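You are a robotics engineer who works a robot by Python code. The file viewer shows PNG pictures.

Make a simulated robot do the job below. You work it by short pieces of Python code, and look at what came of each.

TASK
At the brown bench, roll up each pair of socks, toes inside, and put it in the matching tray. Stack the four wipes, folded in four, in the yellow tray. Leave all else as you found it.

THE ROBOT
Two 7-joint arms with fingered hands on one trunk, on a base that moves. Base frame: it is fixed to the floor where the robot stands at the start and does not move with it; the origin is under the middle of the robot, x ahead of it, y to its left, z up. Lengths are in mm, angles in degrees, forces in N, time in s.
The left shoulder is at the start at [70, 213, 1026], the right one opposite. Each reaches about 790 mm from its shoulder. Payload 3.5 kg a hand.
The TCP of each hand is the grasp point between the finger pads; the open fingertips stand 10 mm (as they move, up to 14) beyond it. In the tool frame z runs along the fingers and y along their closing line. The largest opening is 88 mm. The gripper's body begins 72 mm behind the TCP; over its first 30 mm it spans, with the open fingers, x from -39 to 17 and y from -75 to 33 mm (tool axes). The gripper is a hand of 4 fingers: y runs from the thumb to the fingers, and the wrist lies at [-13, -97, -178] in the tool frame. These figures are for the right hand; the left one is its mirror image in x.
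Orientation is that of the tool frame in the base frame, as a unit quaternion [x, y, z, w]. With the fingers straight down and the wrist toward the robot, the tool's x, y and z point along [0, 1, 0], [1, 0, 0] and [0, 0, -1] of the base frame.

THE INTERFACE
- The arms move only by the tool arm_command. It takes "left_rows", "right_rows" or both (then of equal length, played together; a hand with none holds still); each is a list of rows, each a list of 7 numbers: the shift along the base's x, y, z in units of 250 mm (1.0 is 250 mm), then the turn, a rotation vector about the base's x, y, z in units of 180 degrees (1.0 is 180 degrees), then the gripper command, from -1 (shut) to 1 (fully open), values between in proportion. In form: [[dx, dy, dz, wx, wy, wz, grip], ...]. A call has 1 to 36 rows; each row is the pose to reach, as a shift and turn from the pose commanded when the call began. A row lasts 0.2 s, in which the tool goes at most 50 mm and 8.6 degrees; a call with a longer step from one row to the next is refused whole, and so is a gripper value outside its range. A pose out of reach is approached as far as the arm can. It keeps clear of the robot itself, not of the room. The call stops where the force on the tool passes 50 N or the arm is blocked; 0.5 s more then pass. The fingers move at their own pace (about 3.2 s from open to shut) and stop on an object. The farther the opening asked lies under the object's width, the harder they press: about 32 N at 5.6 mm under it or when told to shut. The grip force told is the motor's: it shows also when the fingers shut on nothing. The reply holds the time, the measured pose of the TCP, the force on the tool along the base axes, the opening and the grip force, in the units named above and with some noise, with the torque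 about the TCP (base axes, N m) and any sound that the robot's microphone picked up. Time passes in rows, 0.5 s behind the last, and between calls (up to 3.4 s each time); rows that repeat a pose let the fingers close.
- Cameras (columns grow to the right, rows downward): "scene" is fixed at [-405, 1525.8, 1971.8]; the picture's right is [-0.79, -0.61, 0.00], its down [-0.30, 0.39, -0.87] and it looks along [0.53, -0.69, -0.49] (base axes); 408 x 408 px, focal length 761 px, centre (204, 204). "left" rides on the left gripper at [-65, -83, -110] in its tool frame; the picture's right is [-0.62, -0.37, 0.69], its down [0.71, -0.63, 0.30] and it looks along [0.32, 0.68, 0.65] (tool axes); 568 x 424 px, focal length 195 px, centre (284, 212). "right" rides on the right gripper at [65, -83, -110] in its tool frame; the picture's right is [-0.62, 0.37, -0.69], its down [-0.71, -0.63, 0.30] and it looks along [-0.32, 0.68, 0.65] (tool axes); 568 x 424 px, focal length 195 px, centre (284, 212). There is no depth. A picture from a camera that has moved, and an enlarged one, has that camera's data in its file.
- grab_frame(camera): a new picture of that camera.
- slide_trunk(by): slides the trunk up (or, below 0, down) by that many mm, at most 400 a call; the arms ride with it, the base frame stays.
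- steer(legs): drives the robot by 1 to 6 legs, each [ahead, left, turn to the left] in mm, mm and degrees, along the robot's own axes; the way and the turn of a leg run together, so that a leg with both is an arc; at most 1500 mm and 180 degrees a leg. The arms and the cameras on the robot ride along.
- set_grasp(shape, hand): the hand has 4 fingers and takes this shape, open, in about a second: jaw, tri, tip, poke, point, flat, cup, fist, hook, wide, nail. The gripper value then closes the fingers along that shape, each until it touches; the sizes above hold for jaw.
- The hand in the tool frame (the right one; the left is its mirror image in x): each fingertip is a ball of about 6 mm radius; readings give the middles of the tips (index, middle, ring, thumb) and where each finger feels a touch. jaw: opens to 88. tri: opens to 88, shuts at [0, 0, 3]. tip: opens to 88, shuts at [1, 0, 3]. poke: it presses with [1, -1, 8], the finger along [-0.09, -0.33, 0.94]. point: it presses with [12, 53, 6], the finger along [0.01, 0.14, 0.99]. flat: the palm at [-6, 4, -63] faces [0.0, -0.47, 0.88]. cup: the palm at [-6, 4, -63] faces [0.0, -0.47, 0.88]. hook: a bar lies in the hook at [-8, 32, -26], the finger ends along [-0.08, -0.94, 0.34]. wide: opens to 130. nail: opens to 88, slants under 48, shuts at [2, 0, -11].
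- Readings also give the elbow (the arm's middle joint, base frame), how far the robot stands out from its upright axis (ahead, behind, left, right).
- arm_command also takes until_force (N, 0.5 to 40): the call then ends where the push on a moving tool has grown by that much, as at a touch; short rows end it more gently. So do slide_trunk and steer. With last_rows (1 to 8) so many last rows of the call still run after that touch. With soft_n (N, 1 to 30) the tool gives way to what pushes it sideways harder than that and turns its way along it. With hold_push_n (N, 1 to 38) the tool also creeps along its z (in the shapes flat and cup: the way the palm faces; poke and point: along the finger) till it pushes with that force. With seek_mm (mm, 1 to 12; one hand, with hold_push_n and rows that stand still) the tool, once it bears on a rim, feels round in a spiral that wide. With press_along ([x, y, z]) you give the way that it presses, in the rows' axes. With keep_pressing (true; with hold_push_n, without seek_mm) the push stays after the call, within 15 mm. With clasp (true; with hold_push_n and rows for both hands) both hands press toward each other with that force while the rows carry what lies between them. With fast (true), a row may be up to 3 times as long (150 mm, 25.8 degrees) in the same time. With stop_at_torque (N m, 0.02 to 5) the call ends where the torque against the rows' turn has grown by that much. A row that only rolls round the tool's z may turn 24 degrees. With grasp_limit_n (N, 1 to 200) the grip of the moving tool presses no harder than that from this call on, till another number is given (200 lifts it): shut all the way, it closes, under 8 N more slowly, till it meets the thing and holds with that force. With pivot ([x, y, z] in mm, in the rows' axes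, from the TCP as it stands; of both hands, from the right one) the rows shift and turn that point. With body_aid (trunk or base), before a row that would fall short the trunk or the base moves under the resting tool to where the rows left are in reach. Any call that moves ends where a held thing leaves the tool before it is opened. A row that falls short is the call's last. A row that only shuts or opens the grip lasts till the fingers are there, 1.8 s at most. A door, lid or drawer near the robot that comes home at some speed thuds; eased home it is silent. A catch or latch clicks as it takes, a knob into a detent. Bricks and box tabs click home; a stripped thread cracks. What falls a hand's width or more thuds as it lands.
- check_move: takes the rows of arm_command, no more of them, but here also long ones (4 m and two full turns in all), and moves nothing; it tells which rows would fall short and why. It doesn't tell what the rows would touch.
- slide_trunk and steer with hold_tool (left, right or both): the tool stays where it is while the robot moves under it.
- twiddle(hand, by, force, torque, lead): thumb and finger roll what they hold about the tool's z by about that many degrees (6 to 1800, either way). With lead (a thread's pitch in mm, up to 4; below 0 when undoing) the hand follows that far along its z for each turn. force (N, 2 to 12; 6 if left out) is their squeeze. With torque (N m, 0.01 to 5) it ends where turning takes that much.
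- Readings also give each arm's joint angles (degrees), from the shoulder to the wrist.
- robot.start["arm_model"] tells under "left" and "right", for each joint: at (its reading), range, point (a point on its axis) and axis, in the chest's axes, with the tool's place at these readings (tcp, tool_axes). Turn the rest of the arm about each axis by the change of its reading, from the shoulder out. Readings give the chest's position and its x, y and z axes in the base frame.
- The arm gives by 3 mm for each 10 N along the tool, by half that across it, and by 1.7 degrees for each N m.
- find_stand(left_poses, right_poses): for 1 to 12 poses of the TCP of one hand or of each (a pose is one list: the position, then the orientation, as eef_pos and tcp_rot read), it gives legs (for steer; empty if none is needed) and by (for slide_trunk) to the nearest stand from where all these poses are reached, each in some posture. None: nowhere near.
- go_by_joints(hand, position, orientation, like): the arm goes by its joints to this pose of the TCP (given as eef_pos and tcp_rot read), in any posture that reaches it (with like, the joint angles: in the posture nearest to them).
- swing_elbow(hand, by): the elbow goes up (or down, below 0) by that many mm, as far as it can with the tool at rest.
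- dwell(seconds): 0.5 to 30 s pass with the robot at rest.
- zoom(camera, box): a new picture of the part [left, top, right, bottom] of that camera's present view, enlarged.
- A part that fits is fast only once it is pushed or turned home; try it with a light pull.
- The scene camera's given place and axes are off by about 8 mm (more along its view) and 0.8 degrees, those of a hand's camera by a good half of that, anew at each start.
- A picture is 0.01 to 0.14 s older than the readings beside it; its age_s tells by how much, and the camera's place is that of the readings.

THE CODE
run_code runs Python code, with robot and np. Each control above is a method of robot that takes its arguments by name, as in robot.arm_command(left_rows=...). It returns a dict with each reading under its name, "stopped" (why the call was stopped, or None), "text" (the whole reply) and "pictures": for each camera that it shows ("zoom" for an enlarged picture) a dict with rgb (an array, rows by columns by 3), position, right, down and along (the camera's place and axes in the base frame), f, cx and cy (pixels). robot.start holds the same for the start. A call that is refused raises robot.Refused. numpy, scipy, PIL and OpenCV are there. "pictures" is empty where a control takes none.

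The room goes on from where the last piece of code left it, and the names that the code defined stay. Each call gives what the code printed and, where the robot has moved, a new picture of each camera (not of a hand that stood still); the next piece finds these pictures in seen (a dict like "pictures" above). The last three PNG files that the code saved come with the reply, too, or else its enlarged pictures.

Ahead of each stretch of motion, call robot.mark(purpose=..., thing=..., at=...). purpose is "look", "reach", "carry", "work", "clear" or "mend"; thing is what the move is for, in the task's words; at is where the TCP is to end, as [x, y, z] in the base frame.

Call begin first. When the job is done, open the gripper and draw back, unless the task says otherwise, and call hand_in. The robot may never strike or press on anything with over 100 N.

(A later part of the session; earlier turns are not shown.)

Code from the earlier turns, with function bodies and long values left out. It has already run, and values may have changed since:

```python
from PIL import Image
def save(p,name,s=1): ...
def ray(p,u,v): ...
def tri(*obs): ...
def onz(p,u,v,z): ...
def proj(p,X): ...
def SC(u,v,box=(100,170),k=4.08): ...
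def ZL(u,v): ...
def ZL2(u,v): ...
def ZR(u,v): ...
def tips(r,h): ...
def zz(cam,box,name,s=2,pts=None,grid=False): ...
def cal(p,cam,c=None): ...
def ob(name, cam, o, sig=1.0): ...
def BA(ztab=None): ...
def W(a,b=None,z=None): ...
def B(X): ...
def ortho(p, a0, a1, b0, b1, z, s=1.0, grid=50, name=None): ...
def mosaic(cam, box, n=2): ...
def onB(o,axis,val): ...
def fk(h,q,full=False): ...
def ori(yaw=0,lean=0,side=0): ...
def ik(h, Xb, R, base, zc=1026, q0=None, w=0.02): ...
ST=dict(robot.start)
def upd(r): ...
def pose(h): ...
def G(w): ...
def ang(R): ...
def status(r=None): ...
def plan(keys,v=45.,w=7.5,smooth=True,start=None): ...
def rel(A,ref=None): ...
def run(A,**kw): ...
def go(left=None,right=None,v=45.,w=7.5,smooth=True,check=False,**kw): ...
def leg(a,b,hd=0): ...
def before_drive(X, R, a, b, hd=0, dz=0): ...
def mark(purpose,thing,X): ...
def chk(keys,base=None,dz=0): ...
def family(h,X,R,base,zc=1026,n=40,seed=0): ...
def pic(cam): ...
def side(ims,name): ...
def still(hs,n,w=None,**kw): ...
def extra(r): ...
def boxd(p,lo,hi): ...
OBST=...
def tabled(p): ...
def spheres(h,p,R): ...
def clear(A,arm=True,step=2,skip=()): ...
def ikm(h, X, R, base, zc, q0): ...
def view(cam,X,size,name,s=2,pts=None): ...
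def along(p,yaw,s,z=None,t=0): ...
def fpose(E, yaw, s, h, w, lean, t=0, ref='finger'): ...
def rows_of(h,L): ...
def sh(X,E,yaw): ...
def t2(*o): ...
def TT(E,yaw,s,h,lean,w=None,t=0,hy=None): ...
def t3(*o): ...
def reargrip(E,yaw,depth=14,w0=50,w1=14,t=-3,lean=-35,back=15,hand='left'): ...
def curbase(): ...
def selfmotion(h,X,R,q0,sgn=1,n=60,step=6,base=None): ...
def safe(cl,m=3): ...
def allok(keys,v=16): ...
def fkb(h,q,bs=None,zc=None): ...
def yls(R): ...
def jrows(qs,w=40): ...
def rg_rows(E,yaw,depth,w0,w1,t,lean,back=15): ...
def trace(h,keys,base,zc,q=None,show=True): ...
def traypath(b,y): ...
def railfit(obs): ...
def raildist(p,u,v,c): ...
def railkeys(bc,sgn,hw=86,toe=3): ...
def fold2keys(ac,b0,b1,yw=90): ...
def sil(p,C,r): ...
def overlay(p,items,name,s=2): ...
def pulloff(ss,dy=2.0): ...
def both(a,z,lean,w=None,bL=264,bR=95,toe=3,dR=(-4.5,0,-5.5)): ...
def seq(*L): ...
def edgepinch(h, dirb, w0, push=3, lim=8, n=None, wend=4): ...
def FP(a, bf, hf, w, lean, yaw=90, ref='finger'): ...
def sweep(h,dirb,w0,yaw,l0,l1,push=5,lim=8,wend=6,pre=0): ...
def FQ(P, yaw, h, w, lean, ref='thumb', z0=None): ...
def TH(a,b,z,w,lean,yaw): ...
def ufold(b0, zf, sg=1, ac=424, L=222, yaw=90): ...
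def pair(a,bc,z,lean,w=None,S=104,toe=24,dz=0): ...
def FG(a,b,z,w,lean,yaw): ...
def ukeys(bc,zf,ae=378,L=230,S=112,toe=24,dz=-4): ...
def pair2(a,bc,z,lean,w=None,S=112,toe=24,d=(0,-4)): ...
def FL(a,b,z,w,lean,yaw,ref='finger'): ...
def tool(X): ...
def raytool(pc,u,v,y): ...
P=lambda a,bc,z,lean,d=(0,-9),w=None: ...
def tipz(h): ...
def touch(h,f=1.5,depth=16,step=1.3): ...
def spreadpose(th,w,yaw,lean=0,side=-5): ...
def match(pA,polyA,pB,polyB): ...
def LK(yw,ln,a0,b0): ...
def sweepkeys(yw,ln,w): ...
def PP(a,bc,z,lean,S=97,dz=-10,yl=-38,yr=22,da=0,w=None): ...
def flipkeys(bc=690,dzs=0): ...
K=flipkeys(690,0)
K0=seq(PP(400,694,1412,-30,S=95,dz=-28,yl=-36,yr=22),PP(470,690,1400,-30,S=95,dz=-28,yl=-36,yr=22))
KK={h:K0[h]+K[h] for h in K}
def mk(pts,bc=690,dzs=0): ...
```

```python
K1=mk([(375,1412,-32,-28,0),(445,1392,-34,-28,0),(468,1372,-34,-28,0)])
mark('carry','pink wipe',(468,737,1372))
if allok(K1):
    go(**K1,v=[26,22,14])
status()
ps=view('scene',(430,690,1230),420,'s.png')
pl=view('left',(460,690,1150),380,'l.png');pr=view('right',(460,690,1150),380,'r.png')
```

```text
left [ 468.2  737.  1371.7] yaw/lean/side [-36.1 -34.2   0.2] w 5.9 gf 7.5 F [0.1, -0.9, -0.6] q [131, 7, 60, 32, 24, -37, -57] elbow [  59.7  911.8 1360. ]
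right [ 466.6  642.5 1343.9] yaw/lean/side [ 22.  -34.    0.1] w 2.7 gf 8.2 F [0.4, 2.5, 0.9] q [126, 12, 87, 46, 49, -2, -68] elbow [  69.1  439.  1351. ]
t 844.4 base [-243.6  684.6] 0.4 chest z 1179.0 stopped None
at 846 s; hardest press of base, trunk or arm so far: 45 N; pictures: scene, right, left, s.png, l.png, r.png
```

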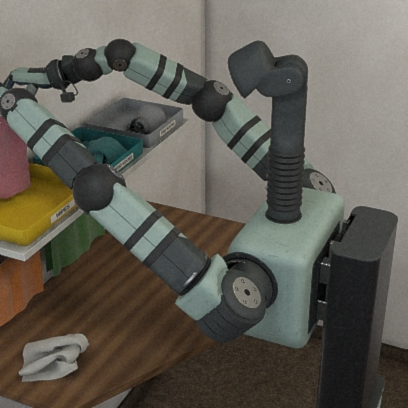

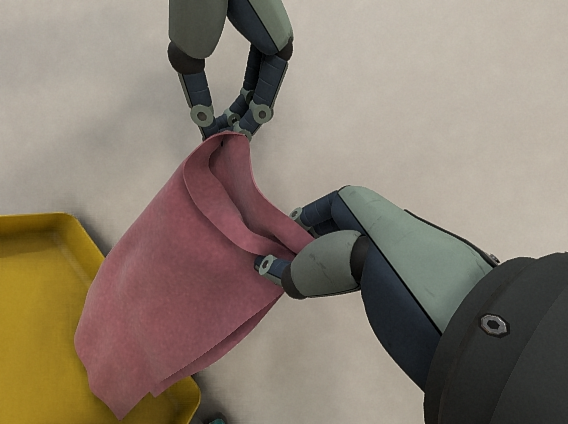

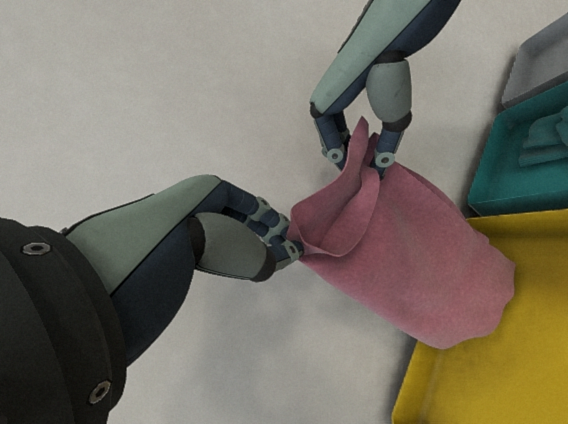

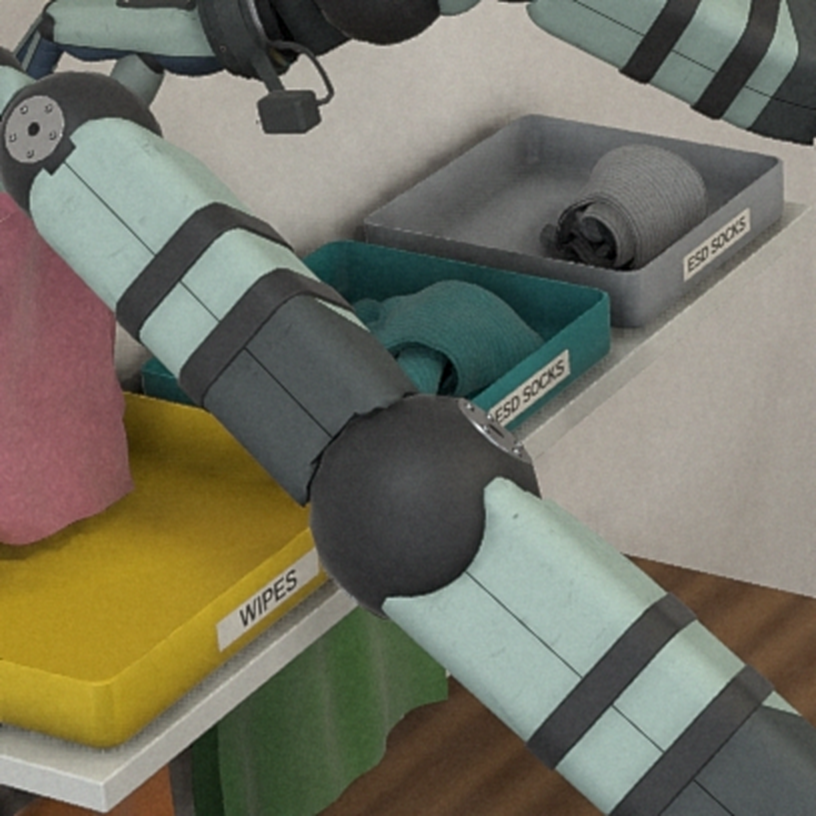

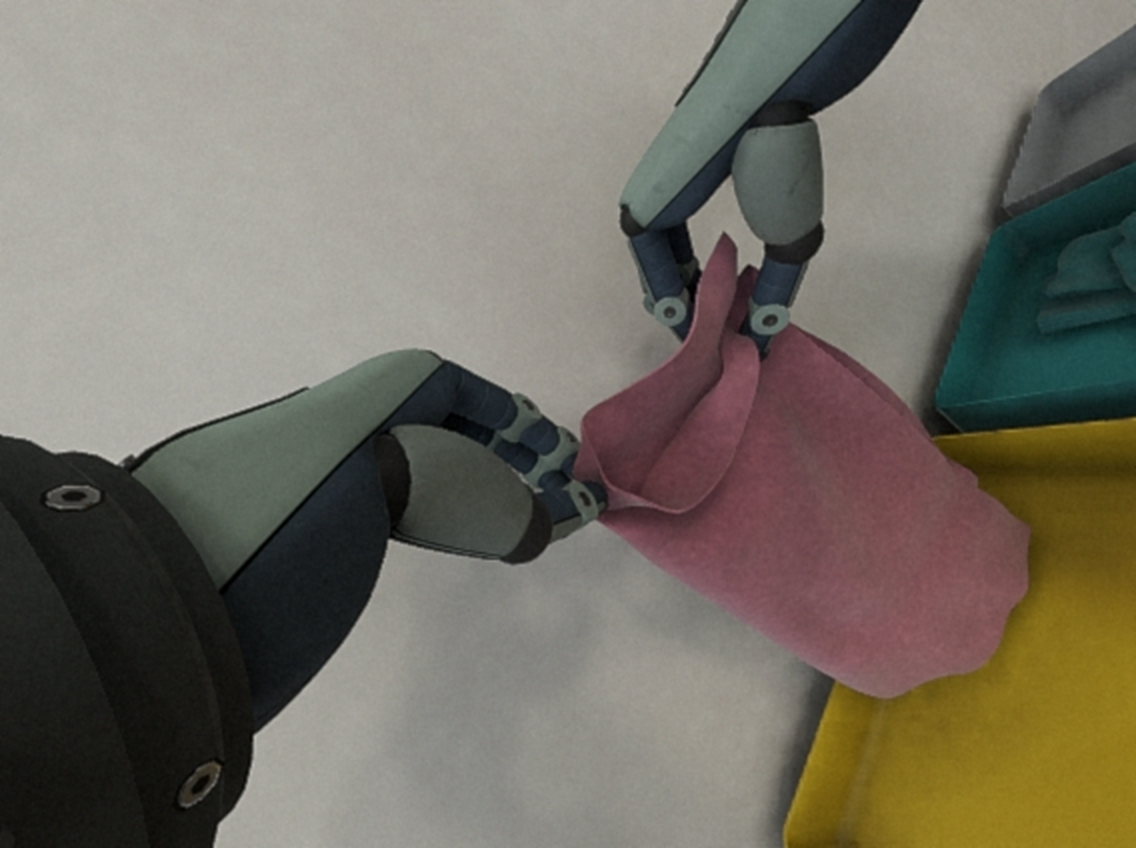

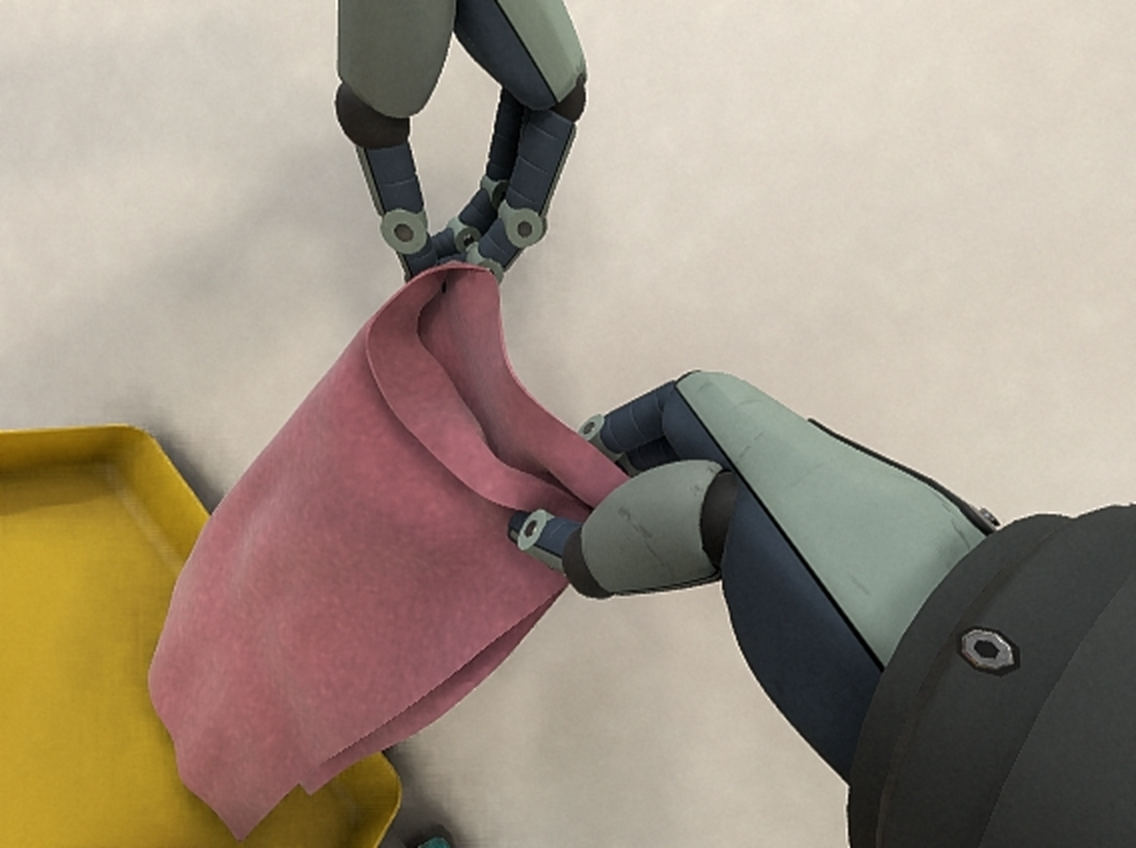

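```python
print(t3((pl,1028,528),(pr,240,838)),t3((pl,1028,528),(pr,240,838),(ps,133,487)))
match(pl,[(1028,585),(1000,640),(985,668),(920,686),(890,697),(850,688)],pr,[(240,838),(182,780),(172,738),(150,680),(165,620),(185,560),(215,510)])
match(pl,[(1028,585),(1000,640),(985,668),(920,686),(890,697),(850,688)],ps,[(133,487),(95,515),(70,525),(40,540),(20,545),(0,542)])
```

```text
(array([ 458.1,  608.7, 1153.1]), [1.3, 1.3]) (array([ 466.2,  603.9, 1137.8]), [4.0, 2.2, 2.1])
(1028, 585) (array([ 451.8,  643.3, 1156.6]), [1.3, 1.3]) 13
(1000, 640) (array([ 511.4,  637.1, 1044.5]), [0.2, 0.2]) 13
(985, 668) (array([590.1, 618.3, 896.7]), [0.0, 0.0]) 11
(920, 686) (array([ 479.1,  711. , 1159.7]), [0.2, 0.2]) 55
(890, 697) (array([ 488.1,  723.2, 1162.9]), [0.0, 0.0]) 62
(850, 688) (array([ 487.1,  732.2, 1191.3]), [0.3, 0.3]) 73
(1028, 585) (array([ 455.8,  638.7, 1145.6]), [0.1, 0.1]) 9
(1000, 640) (array([ 460.6,  671.2, 1146.2]), [0.2, 0.2]) 33
(985, 668) (array([ 464. ,  687.4, 1145.9]), [0.1, 0.1]) 46
(920, 686) (array([ 479.6,  708.2, 1152. ]), [3.8, 3.8]) 79
(890, 697) (array([ 477.4,  719.3, 1161.4]), [10.8, 10.8]) 79
(850, 688) (array([ 482. ,  723.6, 1168. ]), [19.2, 19.2]) 79
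at 846 s; hardest press of base, trunk or arm so far: 45 N; pictures: none, as the robot has not moved
```

```python
K1=mk([(479,1352,-35,-28,0),(470,1335,-34,-28,0),(445,1310,-32,-28,0),(405,1272,-30,-28,0)],bc=694)
mark('work','pink wipe',(405,741,1272))
if allok(K1):
    go(**K1,v=[10,10,13,15])
status()
ps=view('scene',(430,690,1180),380,'s.png')
pl=view('left',(450,690,1150),380,'l.png');pr=view('right',(450,690,1150),380,'r.png')
```

```text
left [ 405.2  740.7 1272.6] yaw/lean/side [-35.6 -29.8  -0.5] w 5.9 gf 8.7 F [0.3, -0.4, -0.4] q [133, 28, 66, 78, 29, -11, -55] elbow [  32.1 1016.9 1356.9]
right [ 405.4  646.7 1243.9] yaw/lean/side [ 21.9 -29.9  -0.2] w 2.7 gf 7.8 F [0.3, 2.3, 0.5] q [118, 27, 92, 83, 54, 17, -55] elbow [  72.3  364.5 1312.1]
t 849.1 base [-243.6  684.6] 0.4 chest z 1179.8 stopped None
at 849 s; hardest press of base, trunk or arm so far: 45 N; pictures: scene, right, left, s.png, l.png, r.png
```

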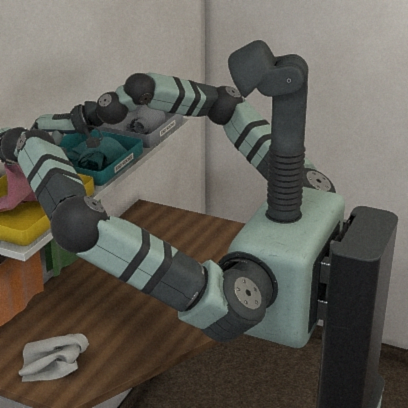

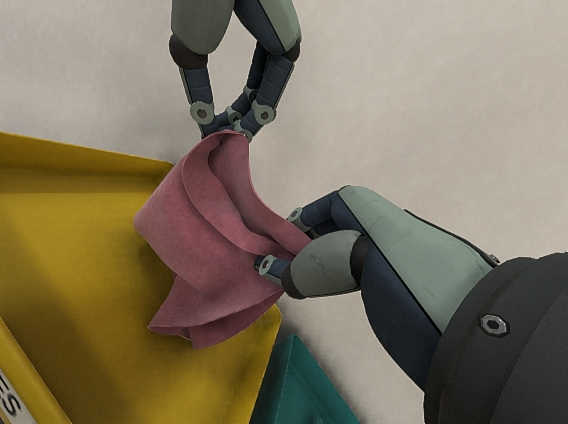

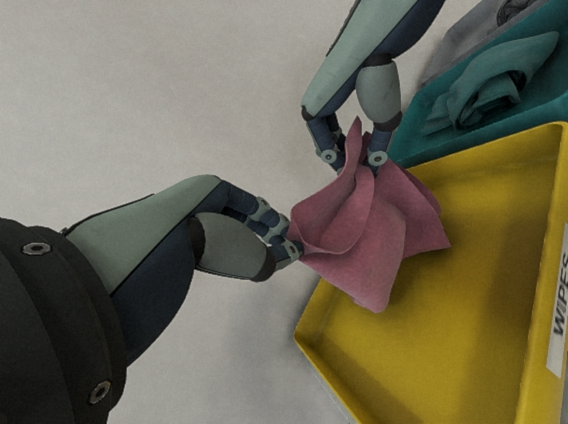

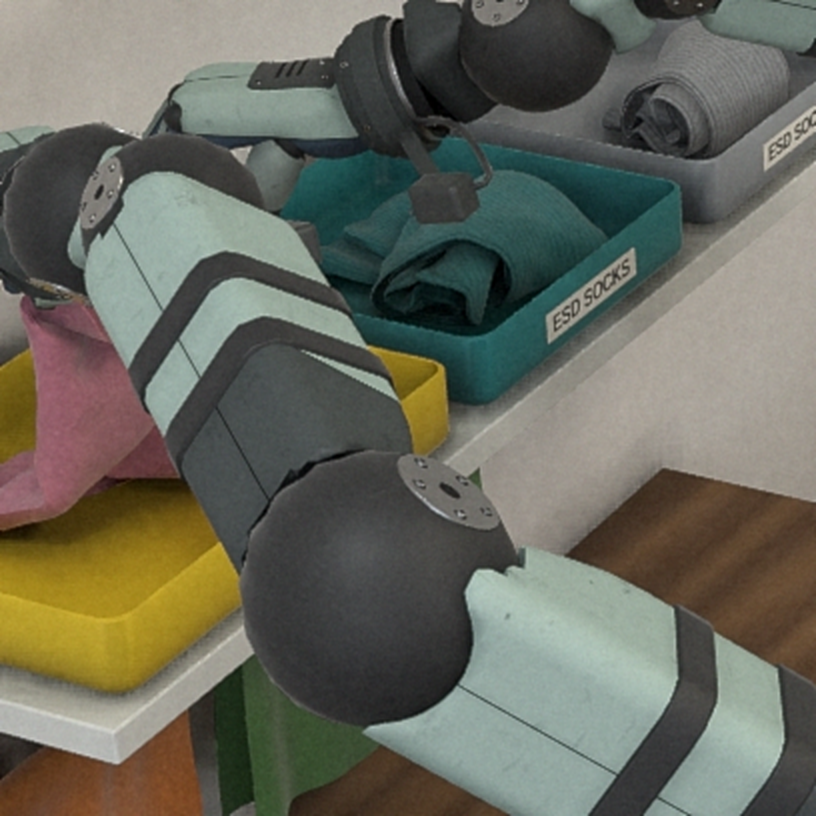

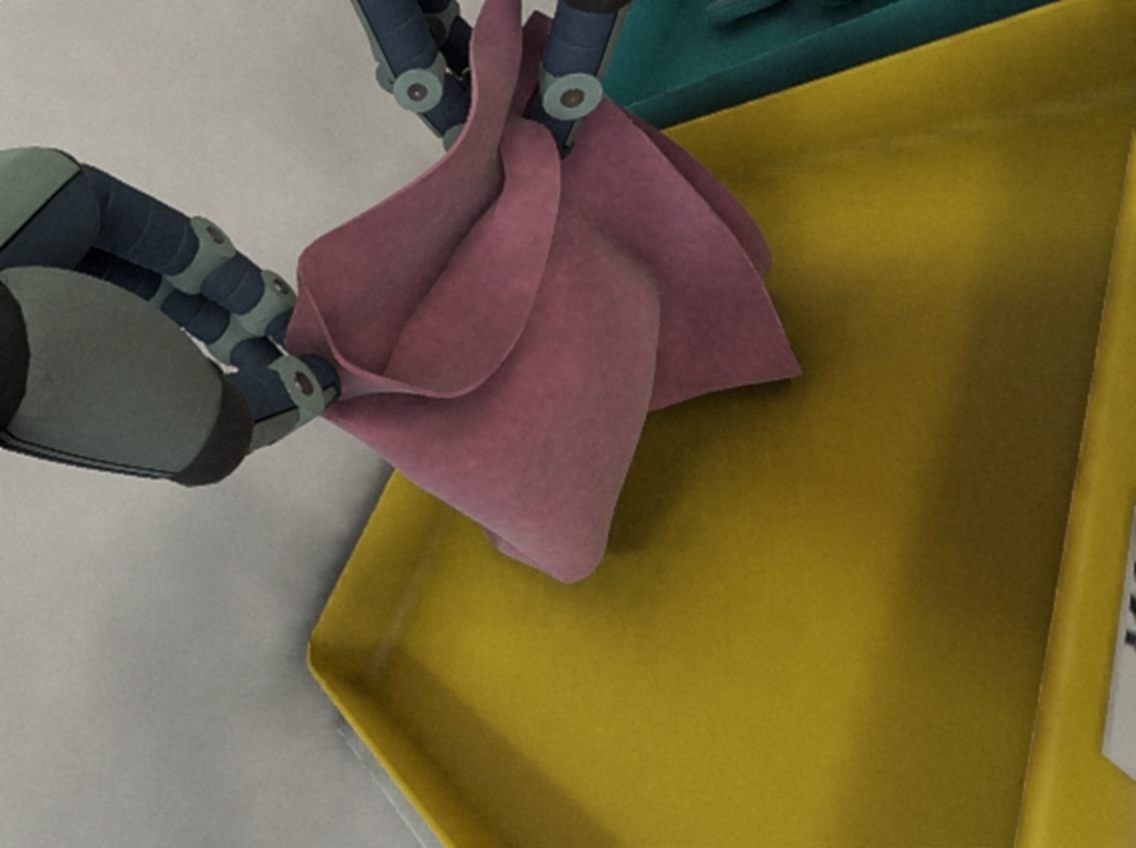

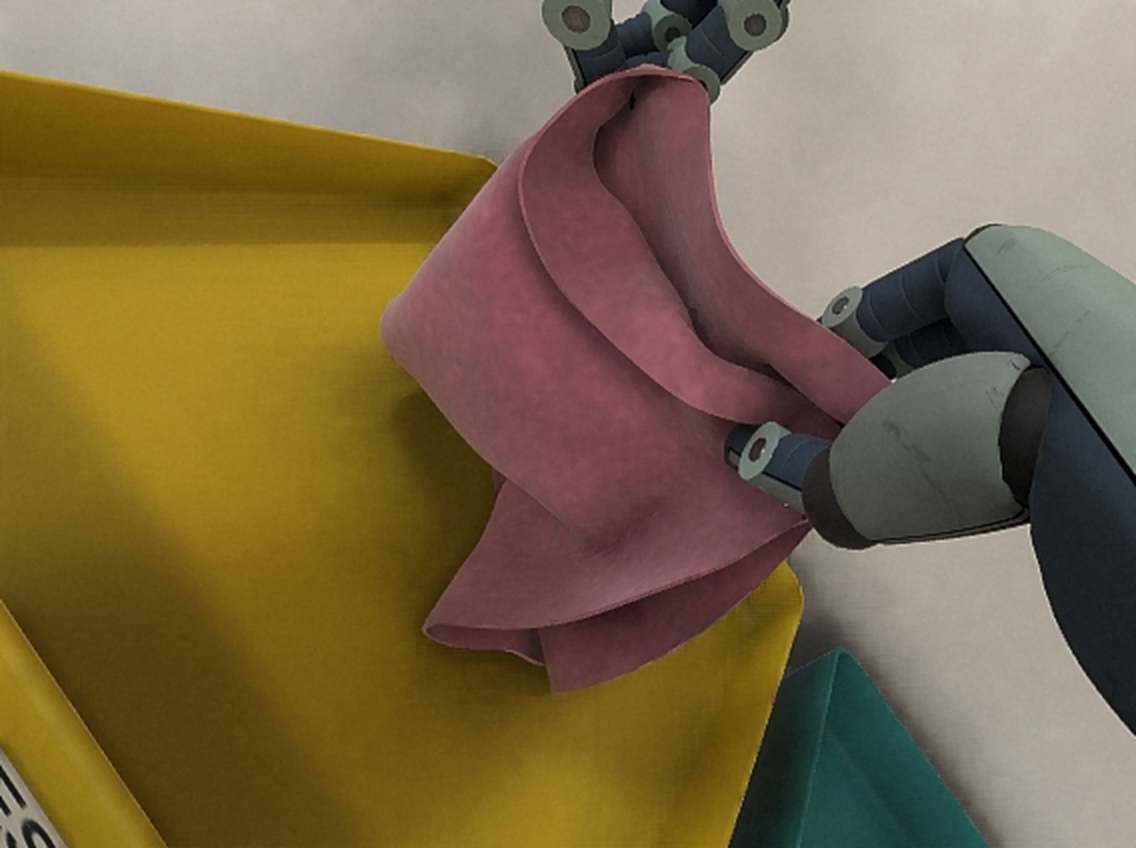

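```python
print(t3((pl,802,374),(pr,425,630)))
print(t3((pl,768,275),(pr,553,692)))
print(t3((pl,575,582),(pr,382,325)))
match(pl,[(640,130),(690,185),(740,250),(780,320)],pr,[(805,522),(700,575),(600,615),(500,628),(425,630)])
match(pl,[(660,130),(710,180),(750,225),(770,262)],pr,[(810,530),(760,590),(680,650),(600,685),(553,692)])
match(pl,[(760,380),(700,393),(652,412)],pr,[(425,630),(470,560),(500,490)])
Image.fromarray(pic('scene')['rgb']).crop((0,130,100,250)).resize((600,720),Image.BICUBIC).save('s.png')
z=view('scene',(470,720,1140),200,'s2.png')
```

```text
(array([ 385.4,  656.2, 1140. ]), [0.8, 0.8])
(array([ 403.9,  618.5, 1141.2]), [1.0, 1.0])
(array([ 417.8,  742.6, 1152.4]), [2.3, 2.3])
(640, 130) (array([ 392. ,  626.8, 1225.4]), [0.1, 0.1]) 12
(690, 185) (array([ 390.3,  630.1, 1202.8]), [0.0, 0.0]) 27
(740, 250) (array([ 388.7,  636.1, 1177.9]), [0.2, 0.2]) 44
(780, 320) (array([ 386.4,  646.9, 1155.8]), [0.0, 0.0]) 62
(660, 130) (array([ 398.3,  614.2, 1213.5]), [0.1, 0.1]) 24
(710, 180) (array([ 400.6,  611.4, 1185.5]), [0.0, 0.0]) 41
(750, 225) (array([ 399.1,  614.5, 1164.2]), [0.2, 0.2]) 57
(770, 262) (array([ 400.9,  617.7, 1148. ]), [0.0, 0.0]) 73
(760, 380) (array([ 394.1,  661.6, 1144.5]), [0.0, 0.0]) 26
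(700, 393) (array([ 407.5,  670.2, 1148.6]), [0.0, 0.0]) 58
(652, 412) (array([ 423.4,  677.9, 1145.2]), [0.4, 0.4]) 79
at 849 s; hardest press of base, trunk or arm so far: 45 N; pictures: s.png, s2.png
```

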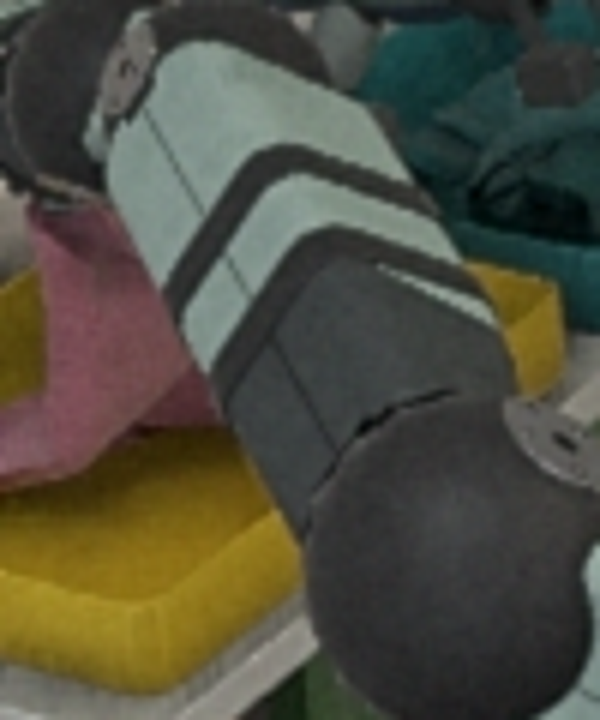

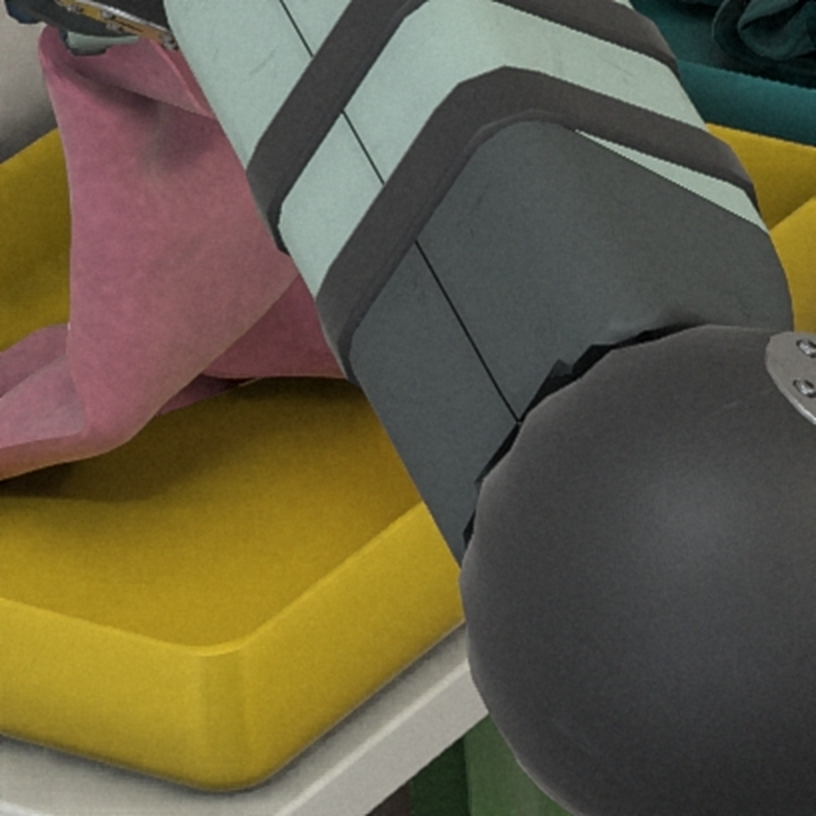

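```python
K1=mk([(380,1258,-29,-27,0),(350,1240,-28,-26,-2)],bc=694)
for k,s in zip(K1['right'],(2,4)): pass
K1={'left':K1['left'],'right':[((p[0],p[1]-4,p[2]),R,w) for p,R,w in K1['right']]}
mark('work','pink wipe',(350,741,1240))
if allok(K1):
    go(**K1,v=12)
status()
ps=view('scene',(430,700,1160),260,'s.png')
pl=view('left',(420,690,1150),300,'l.png');pr=view('right',(420,690,1150),300,'r.png')
```

```text
left [ 350.6  742.4 1240.2] yaw/lean/side [-36.3 -28.3   0.6] w 5.9 gf 8.2 F [-0.1, -0.9, -0.4] q [136, 36, 67, 97, 32, -2, -52] elbow [  10.9 1052.  1352.9]
right [ 348.4  642.2 1214.3] yaw/lean/side [ 22.1 -28.2   0.1] w 2.7 gf 8.3 F [0.3, 2.7, 0.5] q [119, 34, 93, 101, 59, 21, -44] elbow [  58.8  334.4 1308.1]
t 851.0 base [-243.6  684.6] 0.4 chest z 1179.4 stopped None
at 851 s; hardest press of base, trunk or arm so far: 45 N; pictures: scene, right, left, s.png, l.png, r.png
```

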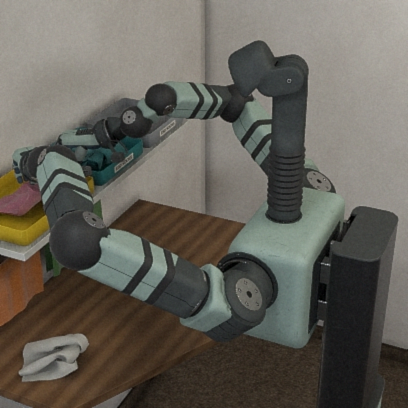

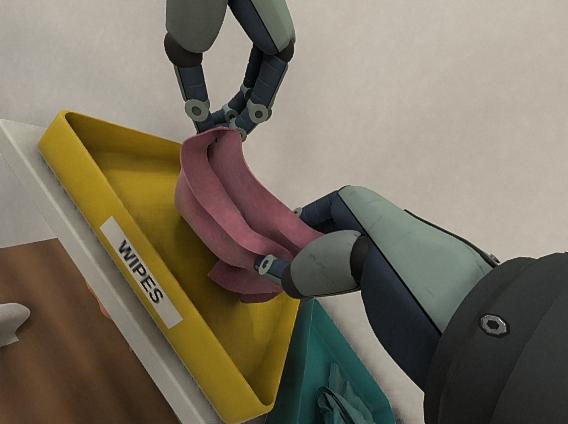

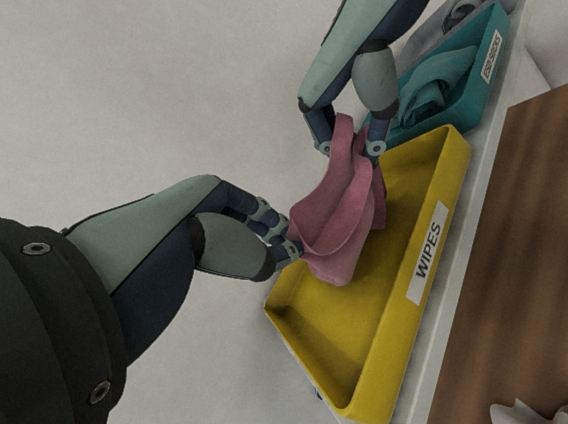

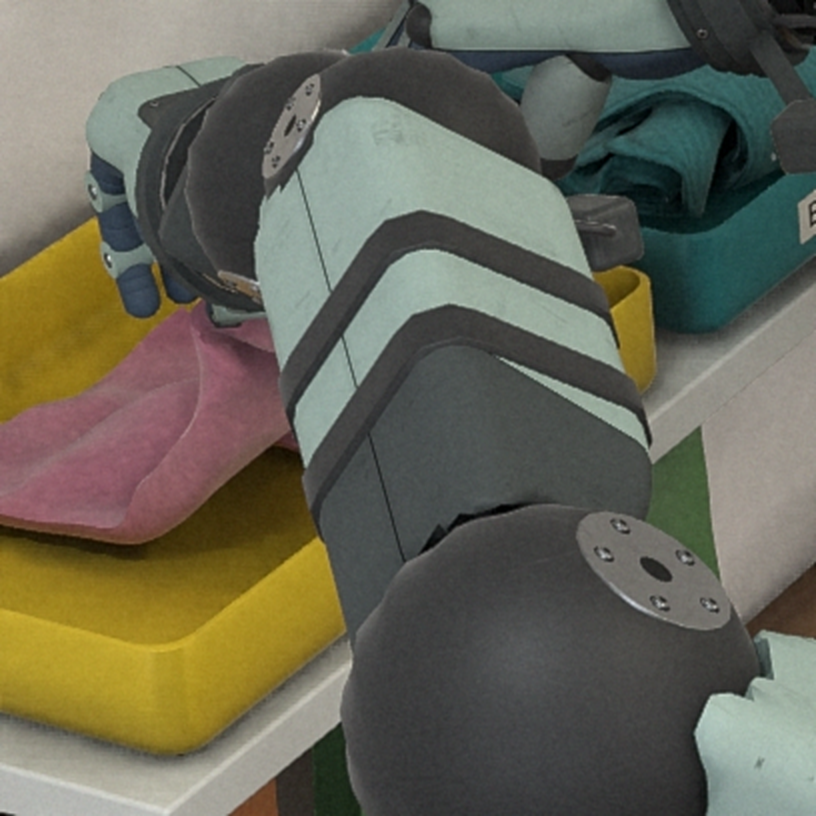

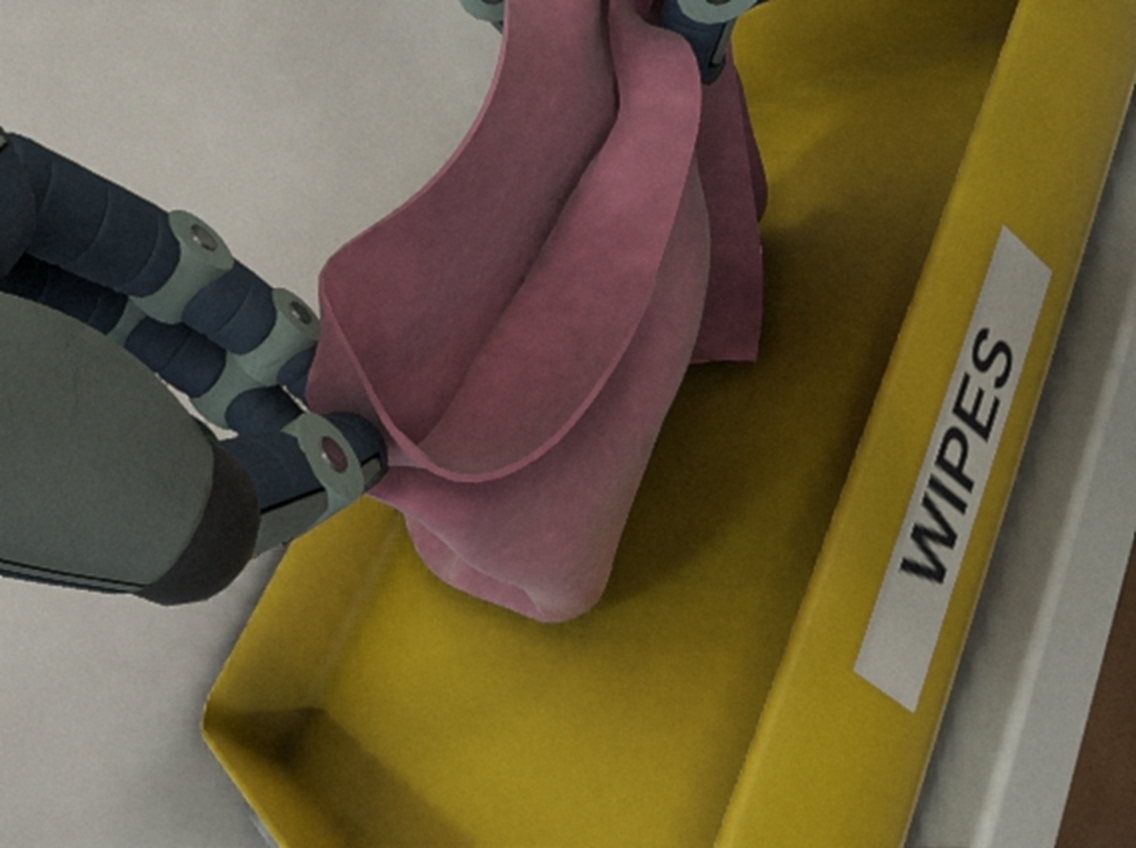

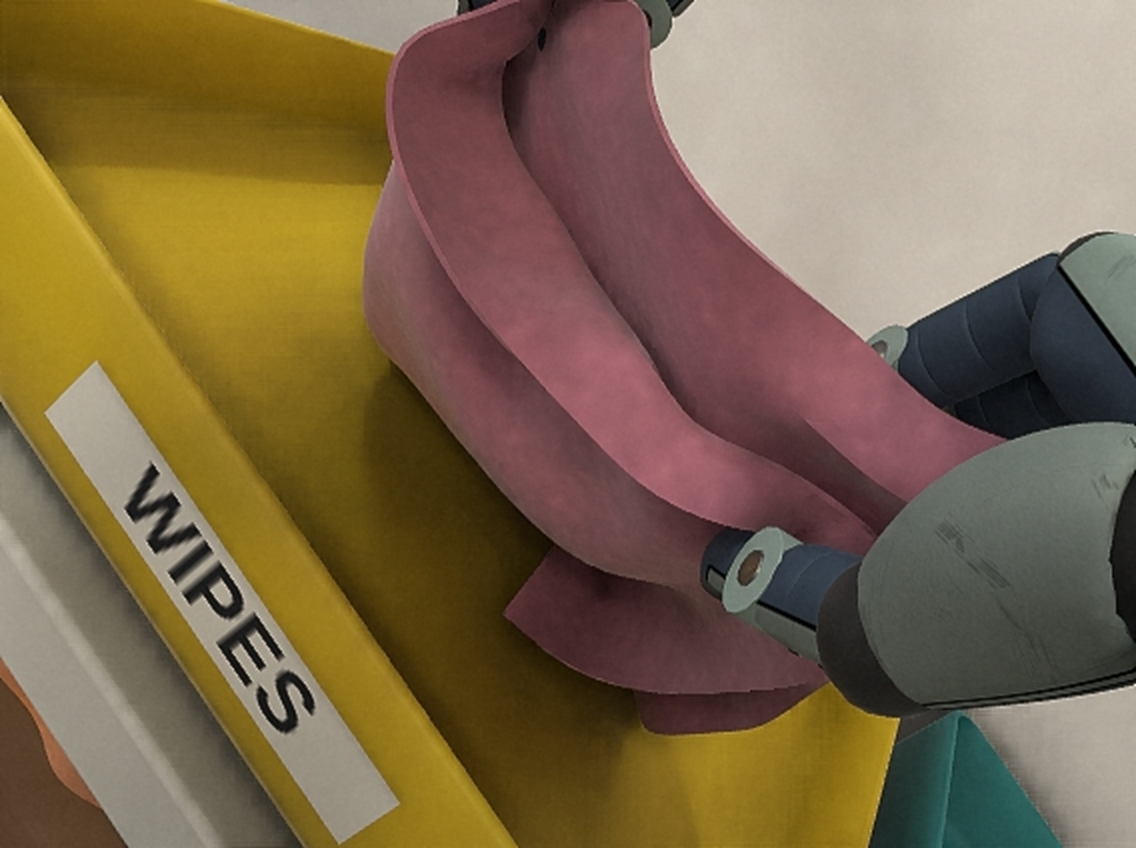

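```python
print(t3((pl,757,360),(pr,503,613)))
print(t3((pl,762,220),(pr,650,730)))
print(t3((pl,575,618),(pr,372,335)),t3((pl,575,618),(ps,140,543)))
for uv in [(440,578),(415,545),(405,515),(490,602)]: print(uv,onB((pl,uv[0]/2,uv[1]/2),2,1130))
for uv in [(0,425),(40,405),(90,390),(120,360),(175,312),(0,525),(130,530)]: print(uv,onB((ps,uv[0]/2,uv[1]/2),2,1130))
match(pl,[(708,230),(700,330),(670,410),(635,490),(612,570)],pr,[(700,585),(600,572),(540,535),(480,465),(420,390),(372,335)])
match(pl,[(735,70),(750,150),(762,260),(760,320)],pr,[(820,685),(700,695),(620,685),(550,655),(503,613)])
Image.fromarray(pic('scene')['rgb']).crop((0,150,70,240)).resize((630,810),Image.BICUBIC).save('s.png')
```

```text
(array([ 382.8,  658.2, 1132. ]), [2.0, 2.0])
(array([ 398.3,  612.4, 1134.8]), [1.7, 1.7])
(array([ 399.5,  736.9, 1134.7]), [3.9, 3.9]) (array([ 400.2,  736.9, 1138.9]), [0.3, 0.3])
(440, 578) [ 475.7  739.2 1130. ]
(415, 545) [ 499.   731.9 1130. ]
(405, 515) [ 515.   722.8 1130. ]
(490, 602) [ 446.4  740.  1130. ]
(0, 425) [ 499.5  681.6 1130. ]
(40, 405) [ 496.1  664.9 1130. ]
(90, 390) [ 487.5  649.5 1130. ]
(120, 360) [ 491.4  628.1 1130. ]
(175, 312) [ 495.7  591.9 1130. ]
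(0, 525) [ 457.7  734.6 1130. ]
(130, 530) [ 418.   719.8 1130. ]
(708, 230) (array([ 371.7,  647.3, 1173.6]), [0.3, 0.3]) 9
(700, 330) (array([ 385.4,  661. , 1152.1]), [0.1, 0.1]) 24
(670, 410) (array([ 412.5,  670.8, 1127.5]), [0.1, 0.1]) 32
(635, 490) (array([ 435.5,  688.6, 1107.9]), [0.0, 0.0]) 41
(612, 570) (array([ 425.4,  715.8, 1112.7]), [0.0, 0.0]) 57
(735, 70) (array([ 365. ,  613.8, 1190.2]), [0.1, 0.1]) 6
(750, 150) (array([ 376.5,  617.4, 1167.9]), [0.1, 0.1]) 18
(762, 260) (array([ 392.9,  627.4, 1136.6]), [0.1, 0.1]) 40
(760, 320) (array([ 399.4,  637.9, 1122.9]), [0.1, 0.1]) 54
at 851 s; hardest press of base, trunk or arm so far: 45 N; pictures: s.png
```

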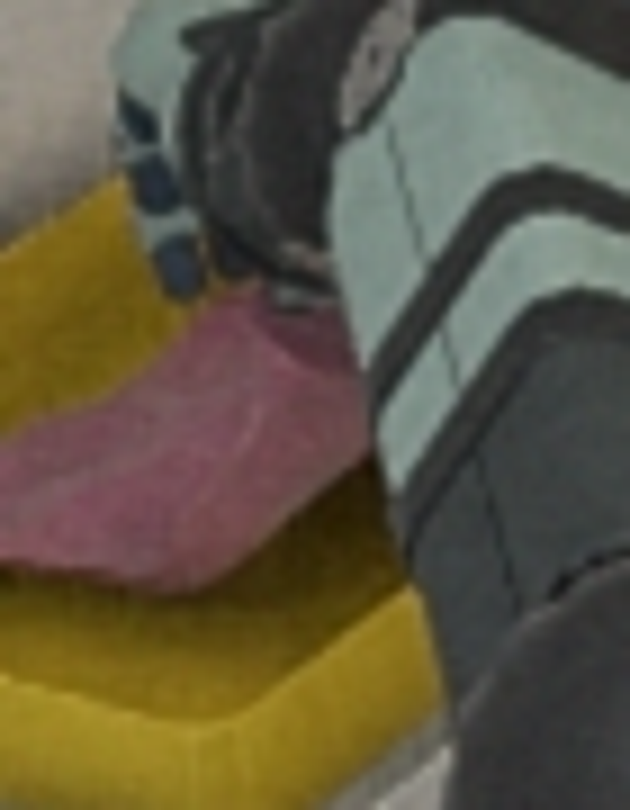

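```python
K1={'left':[((320,742,1232),ori(-36,-28),None),((300,742,1222),ori(-36,-30),None)],
    'right':[((312,640,1207),ori(22,-28),None),((286,638,1198),ori(22,-30),None)]}
mark('work','pink wipe',(300,742,1222))
if allok(K1):
    go(**K1,v=10)
status()
ps=view('scene',(420,700,1160),260,'s.png')
pl=view('left',(400,690,1150),300,'l.png');pr=view('right',(400,690,1150),300,'r.png')
```

```text
left [ 298.8  741.9 1221.9] yaw/lean/side [-35.8 -29.7  -0.5] w 5.9 gf 8.0 F [-0.1, -1.8, -0.5] q [138, 43, 68, 112, 33, 6, -47] elbow [ -10.6 1079.4 1348. ]
right [ 284.6  638.3 1198.2] yaw/lean/side [ 22.2 -29.8  -0.3] w 2.5 gf 8.0 F [0.6, 3.6, 0.9] q [121, 38, 94, 119, 66, 26, -30] elbow [  43.8  314.5 1310.9]
t 852.8 base [-243.6  684.6] 0.4 chest z 1179.9 stopped None
at 853 s; hardest press of base, trunk or arm so far: 45 N; pictures: scene, right, left, s.png, l.png, r.png
```

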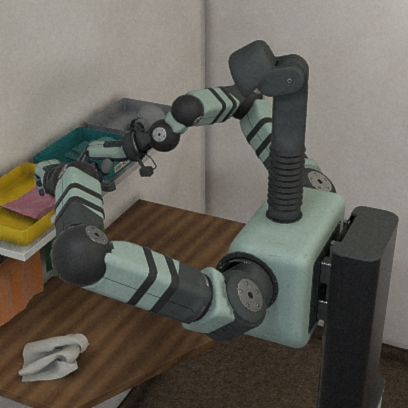

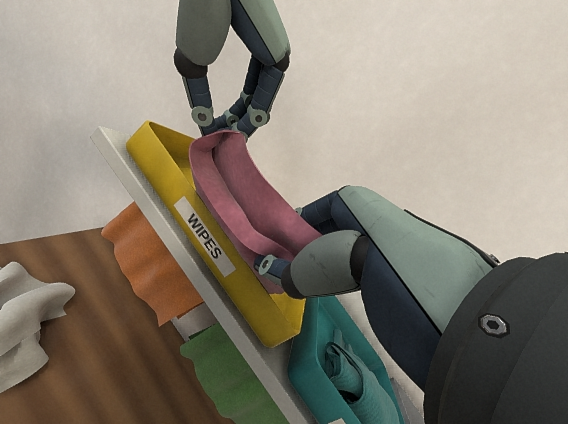

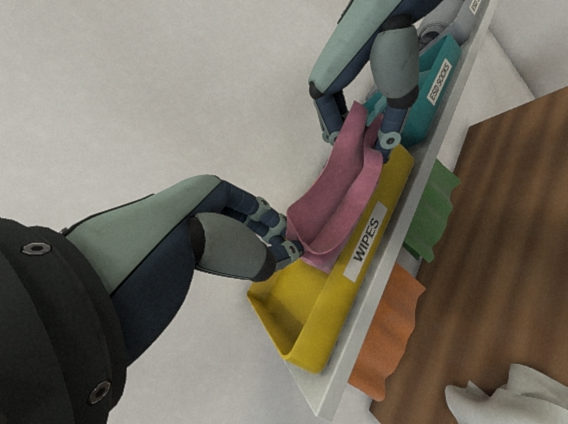

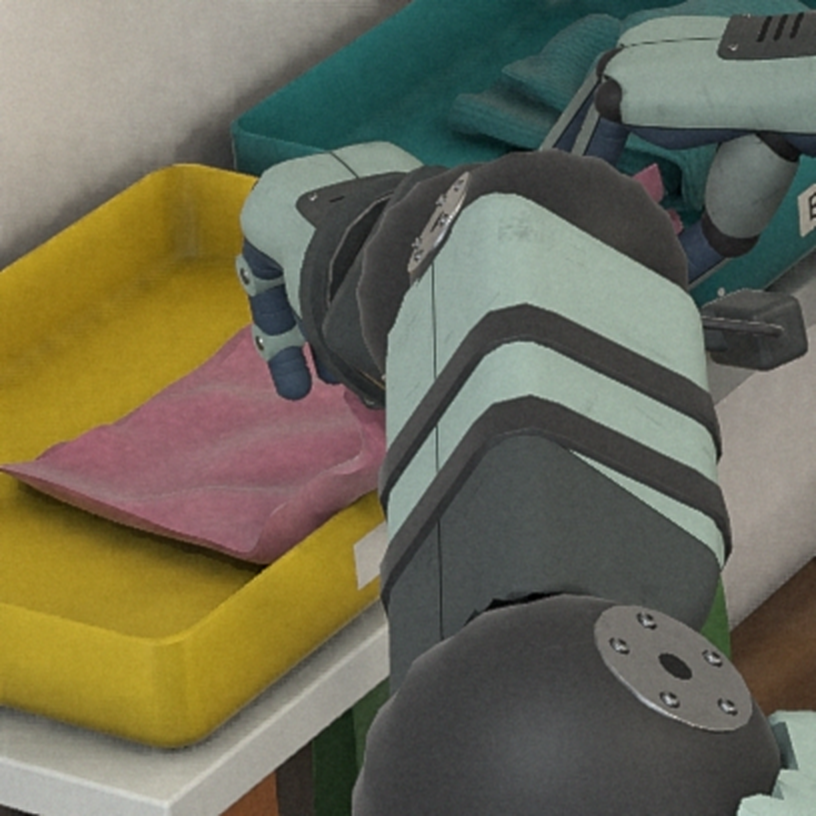

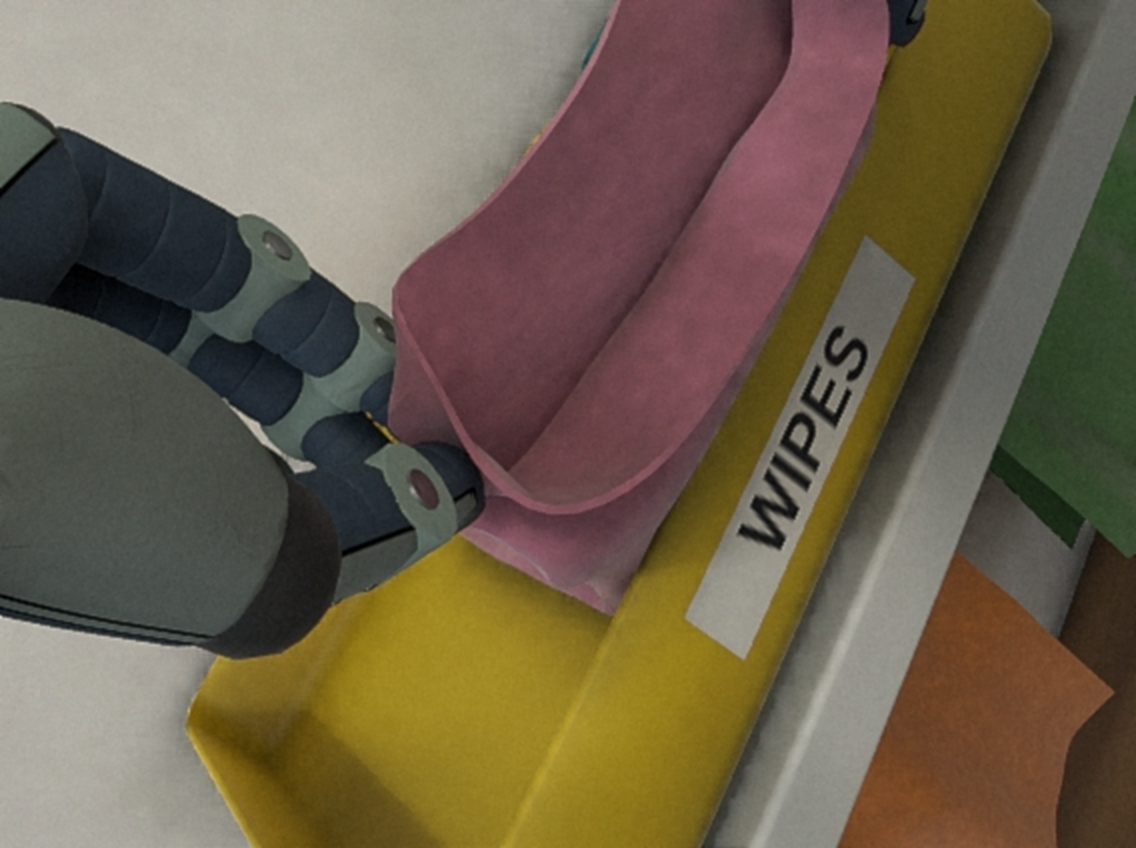

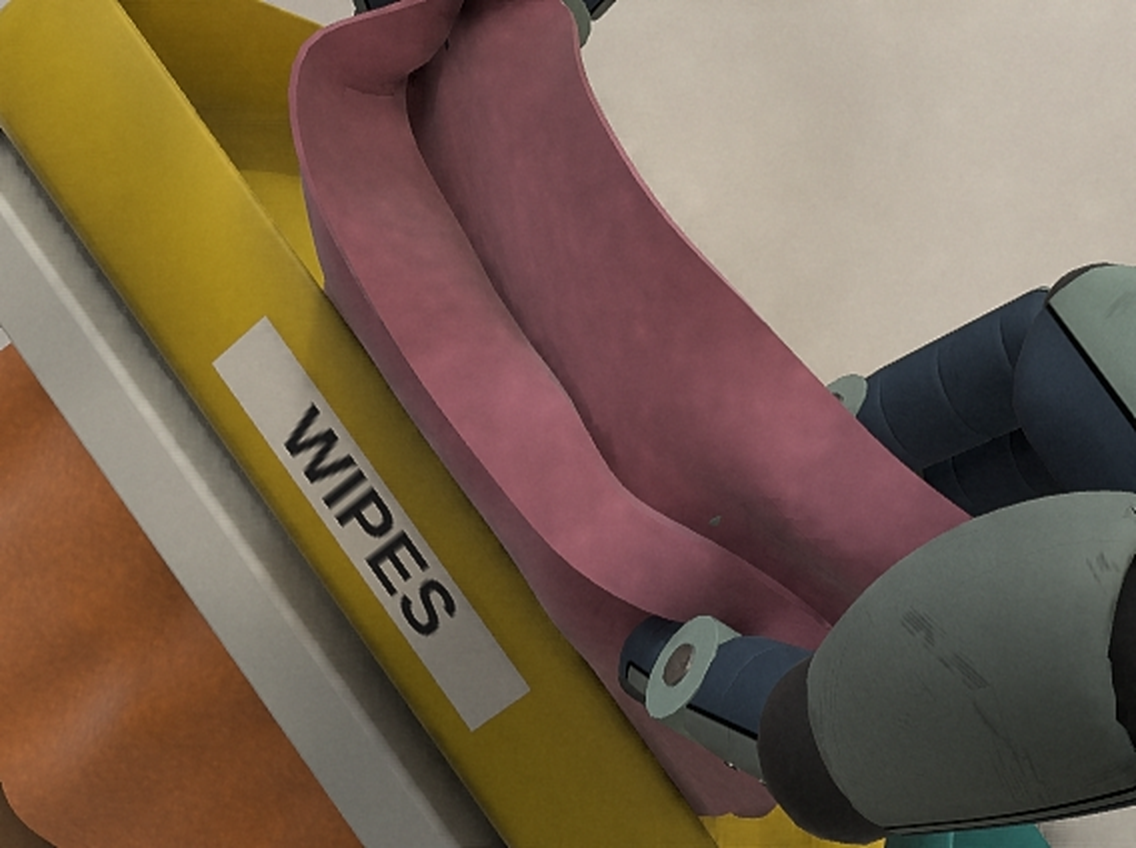

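```python
for uv,z in [((0,468),1138),((50,448),1130),((115,422),1130),((190,375),1130),((250,325),1130),((262,562),1130),((130,522),1135)]: print(uv,onB((ps,uv[0]/2,uv[1]/2),2,z))
for uv,z in [((465,535),1135),((610,612),1130)]: print(uv,onB((pl,uv[0]/2,uv[1]/2),2,z))
print(onB((pr,770/2,812/2),2,1130),onB((pr,705/2,815/2),2,1130),onB((pr,770/2,812/2),2,1150))
```

```text
(0, 468) [ 468.3  719.5 1138. ]
(50, 448) [ 471.8  691.  1130. ]
(115, 422) [ 463.3  667.9 1130. ]
(190, 375) [ 460.5  631.  1130. ]
(250, 325) [ 463.6  593.2 1130. ]
(262, 562) [ 365.2  722.3 1130. ]
(130, 522) [ 412.5  726.1 1135. ]
(465, 535) [ 454.   722.2 1135. ]
(610, 612) [ 375.   729.2 1130. ]
[ 404.6  572.2 1130. ] [ 375.4  589.2 1130. ] [ 365.1  584.8 1150. ]
at 853 s; hardest press of base, trunk or arm so far: 45 N; pictures: none, as the robot has not moved
```

```python
def LR(a,b,z,ln,S,da,dz,w=None,yl=-36,yr=22):
    return {'left':((a,b,z),ori(yl,ln),w),'right':((a+da,b-S,z+dz),ori(yr,ln),w)}
K1=seq(LR(326,738,1218,-26,102,-10,-20),LR(350,734,1204,-21,101,-12,-14),LR(378,731,1186,-16,100,-16,-8),LR(408,729,1169,-12,100,-18,-4))
mark('work','pink wipe',(408,729,1169))
if allok(K1):
    go(**K1,v=11)
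status()
ps=view('scene',(420,700,1160),260,'s.png')
pl=view('left',(400,670,1140),300,'l.png');pr=view('right',(400,670,1140),300,'r.png')
```

```text
left [ 409.5  728.3 1167.7] yaw/lean/side [-36.1 -12.2   0.3] w 5.9 gf 7.6 F [-0.2, -1.1, -0.3] q [128, 18, 60, 70, 35, -20, -56] elbow [  62.5  965.8 1344.9]
right [ 392.3  628.9 1164.7] yaw/lean/side [ 22.  -12.3   0.2] w 2.5 gf 7.5 F [0.3, 1.9, 0.4] q [117, 24, 88, 77, 62, 5, -55] elbow [  81.5  381.8 1305.9]
t 856.6 base [-243.6  684.6] 0.4 chest z 1178.9 stopped None
at 857 s; hardest press of base, trunk or arm so far: 45 N; pictures: scene, right, left, s.png, l.png, r.png
```

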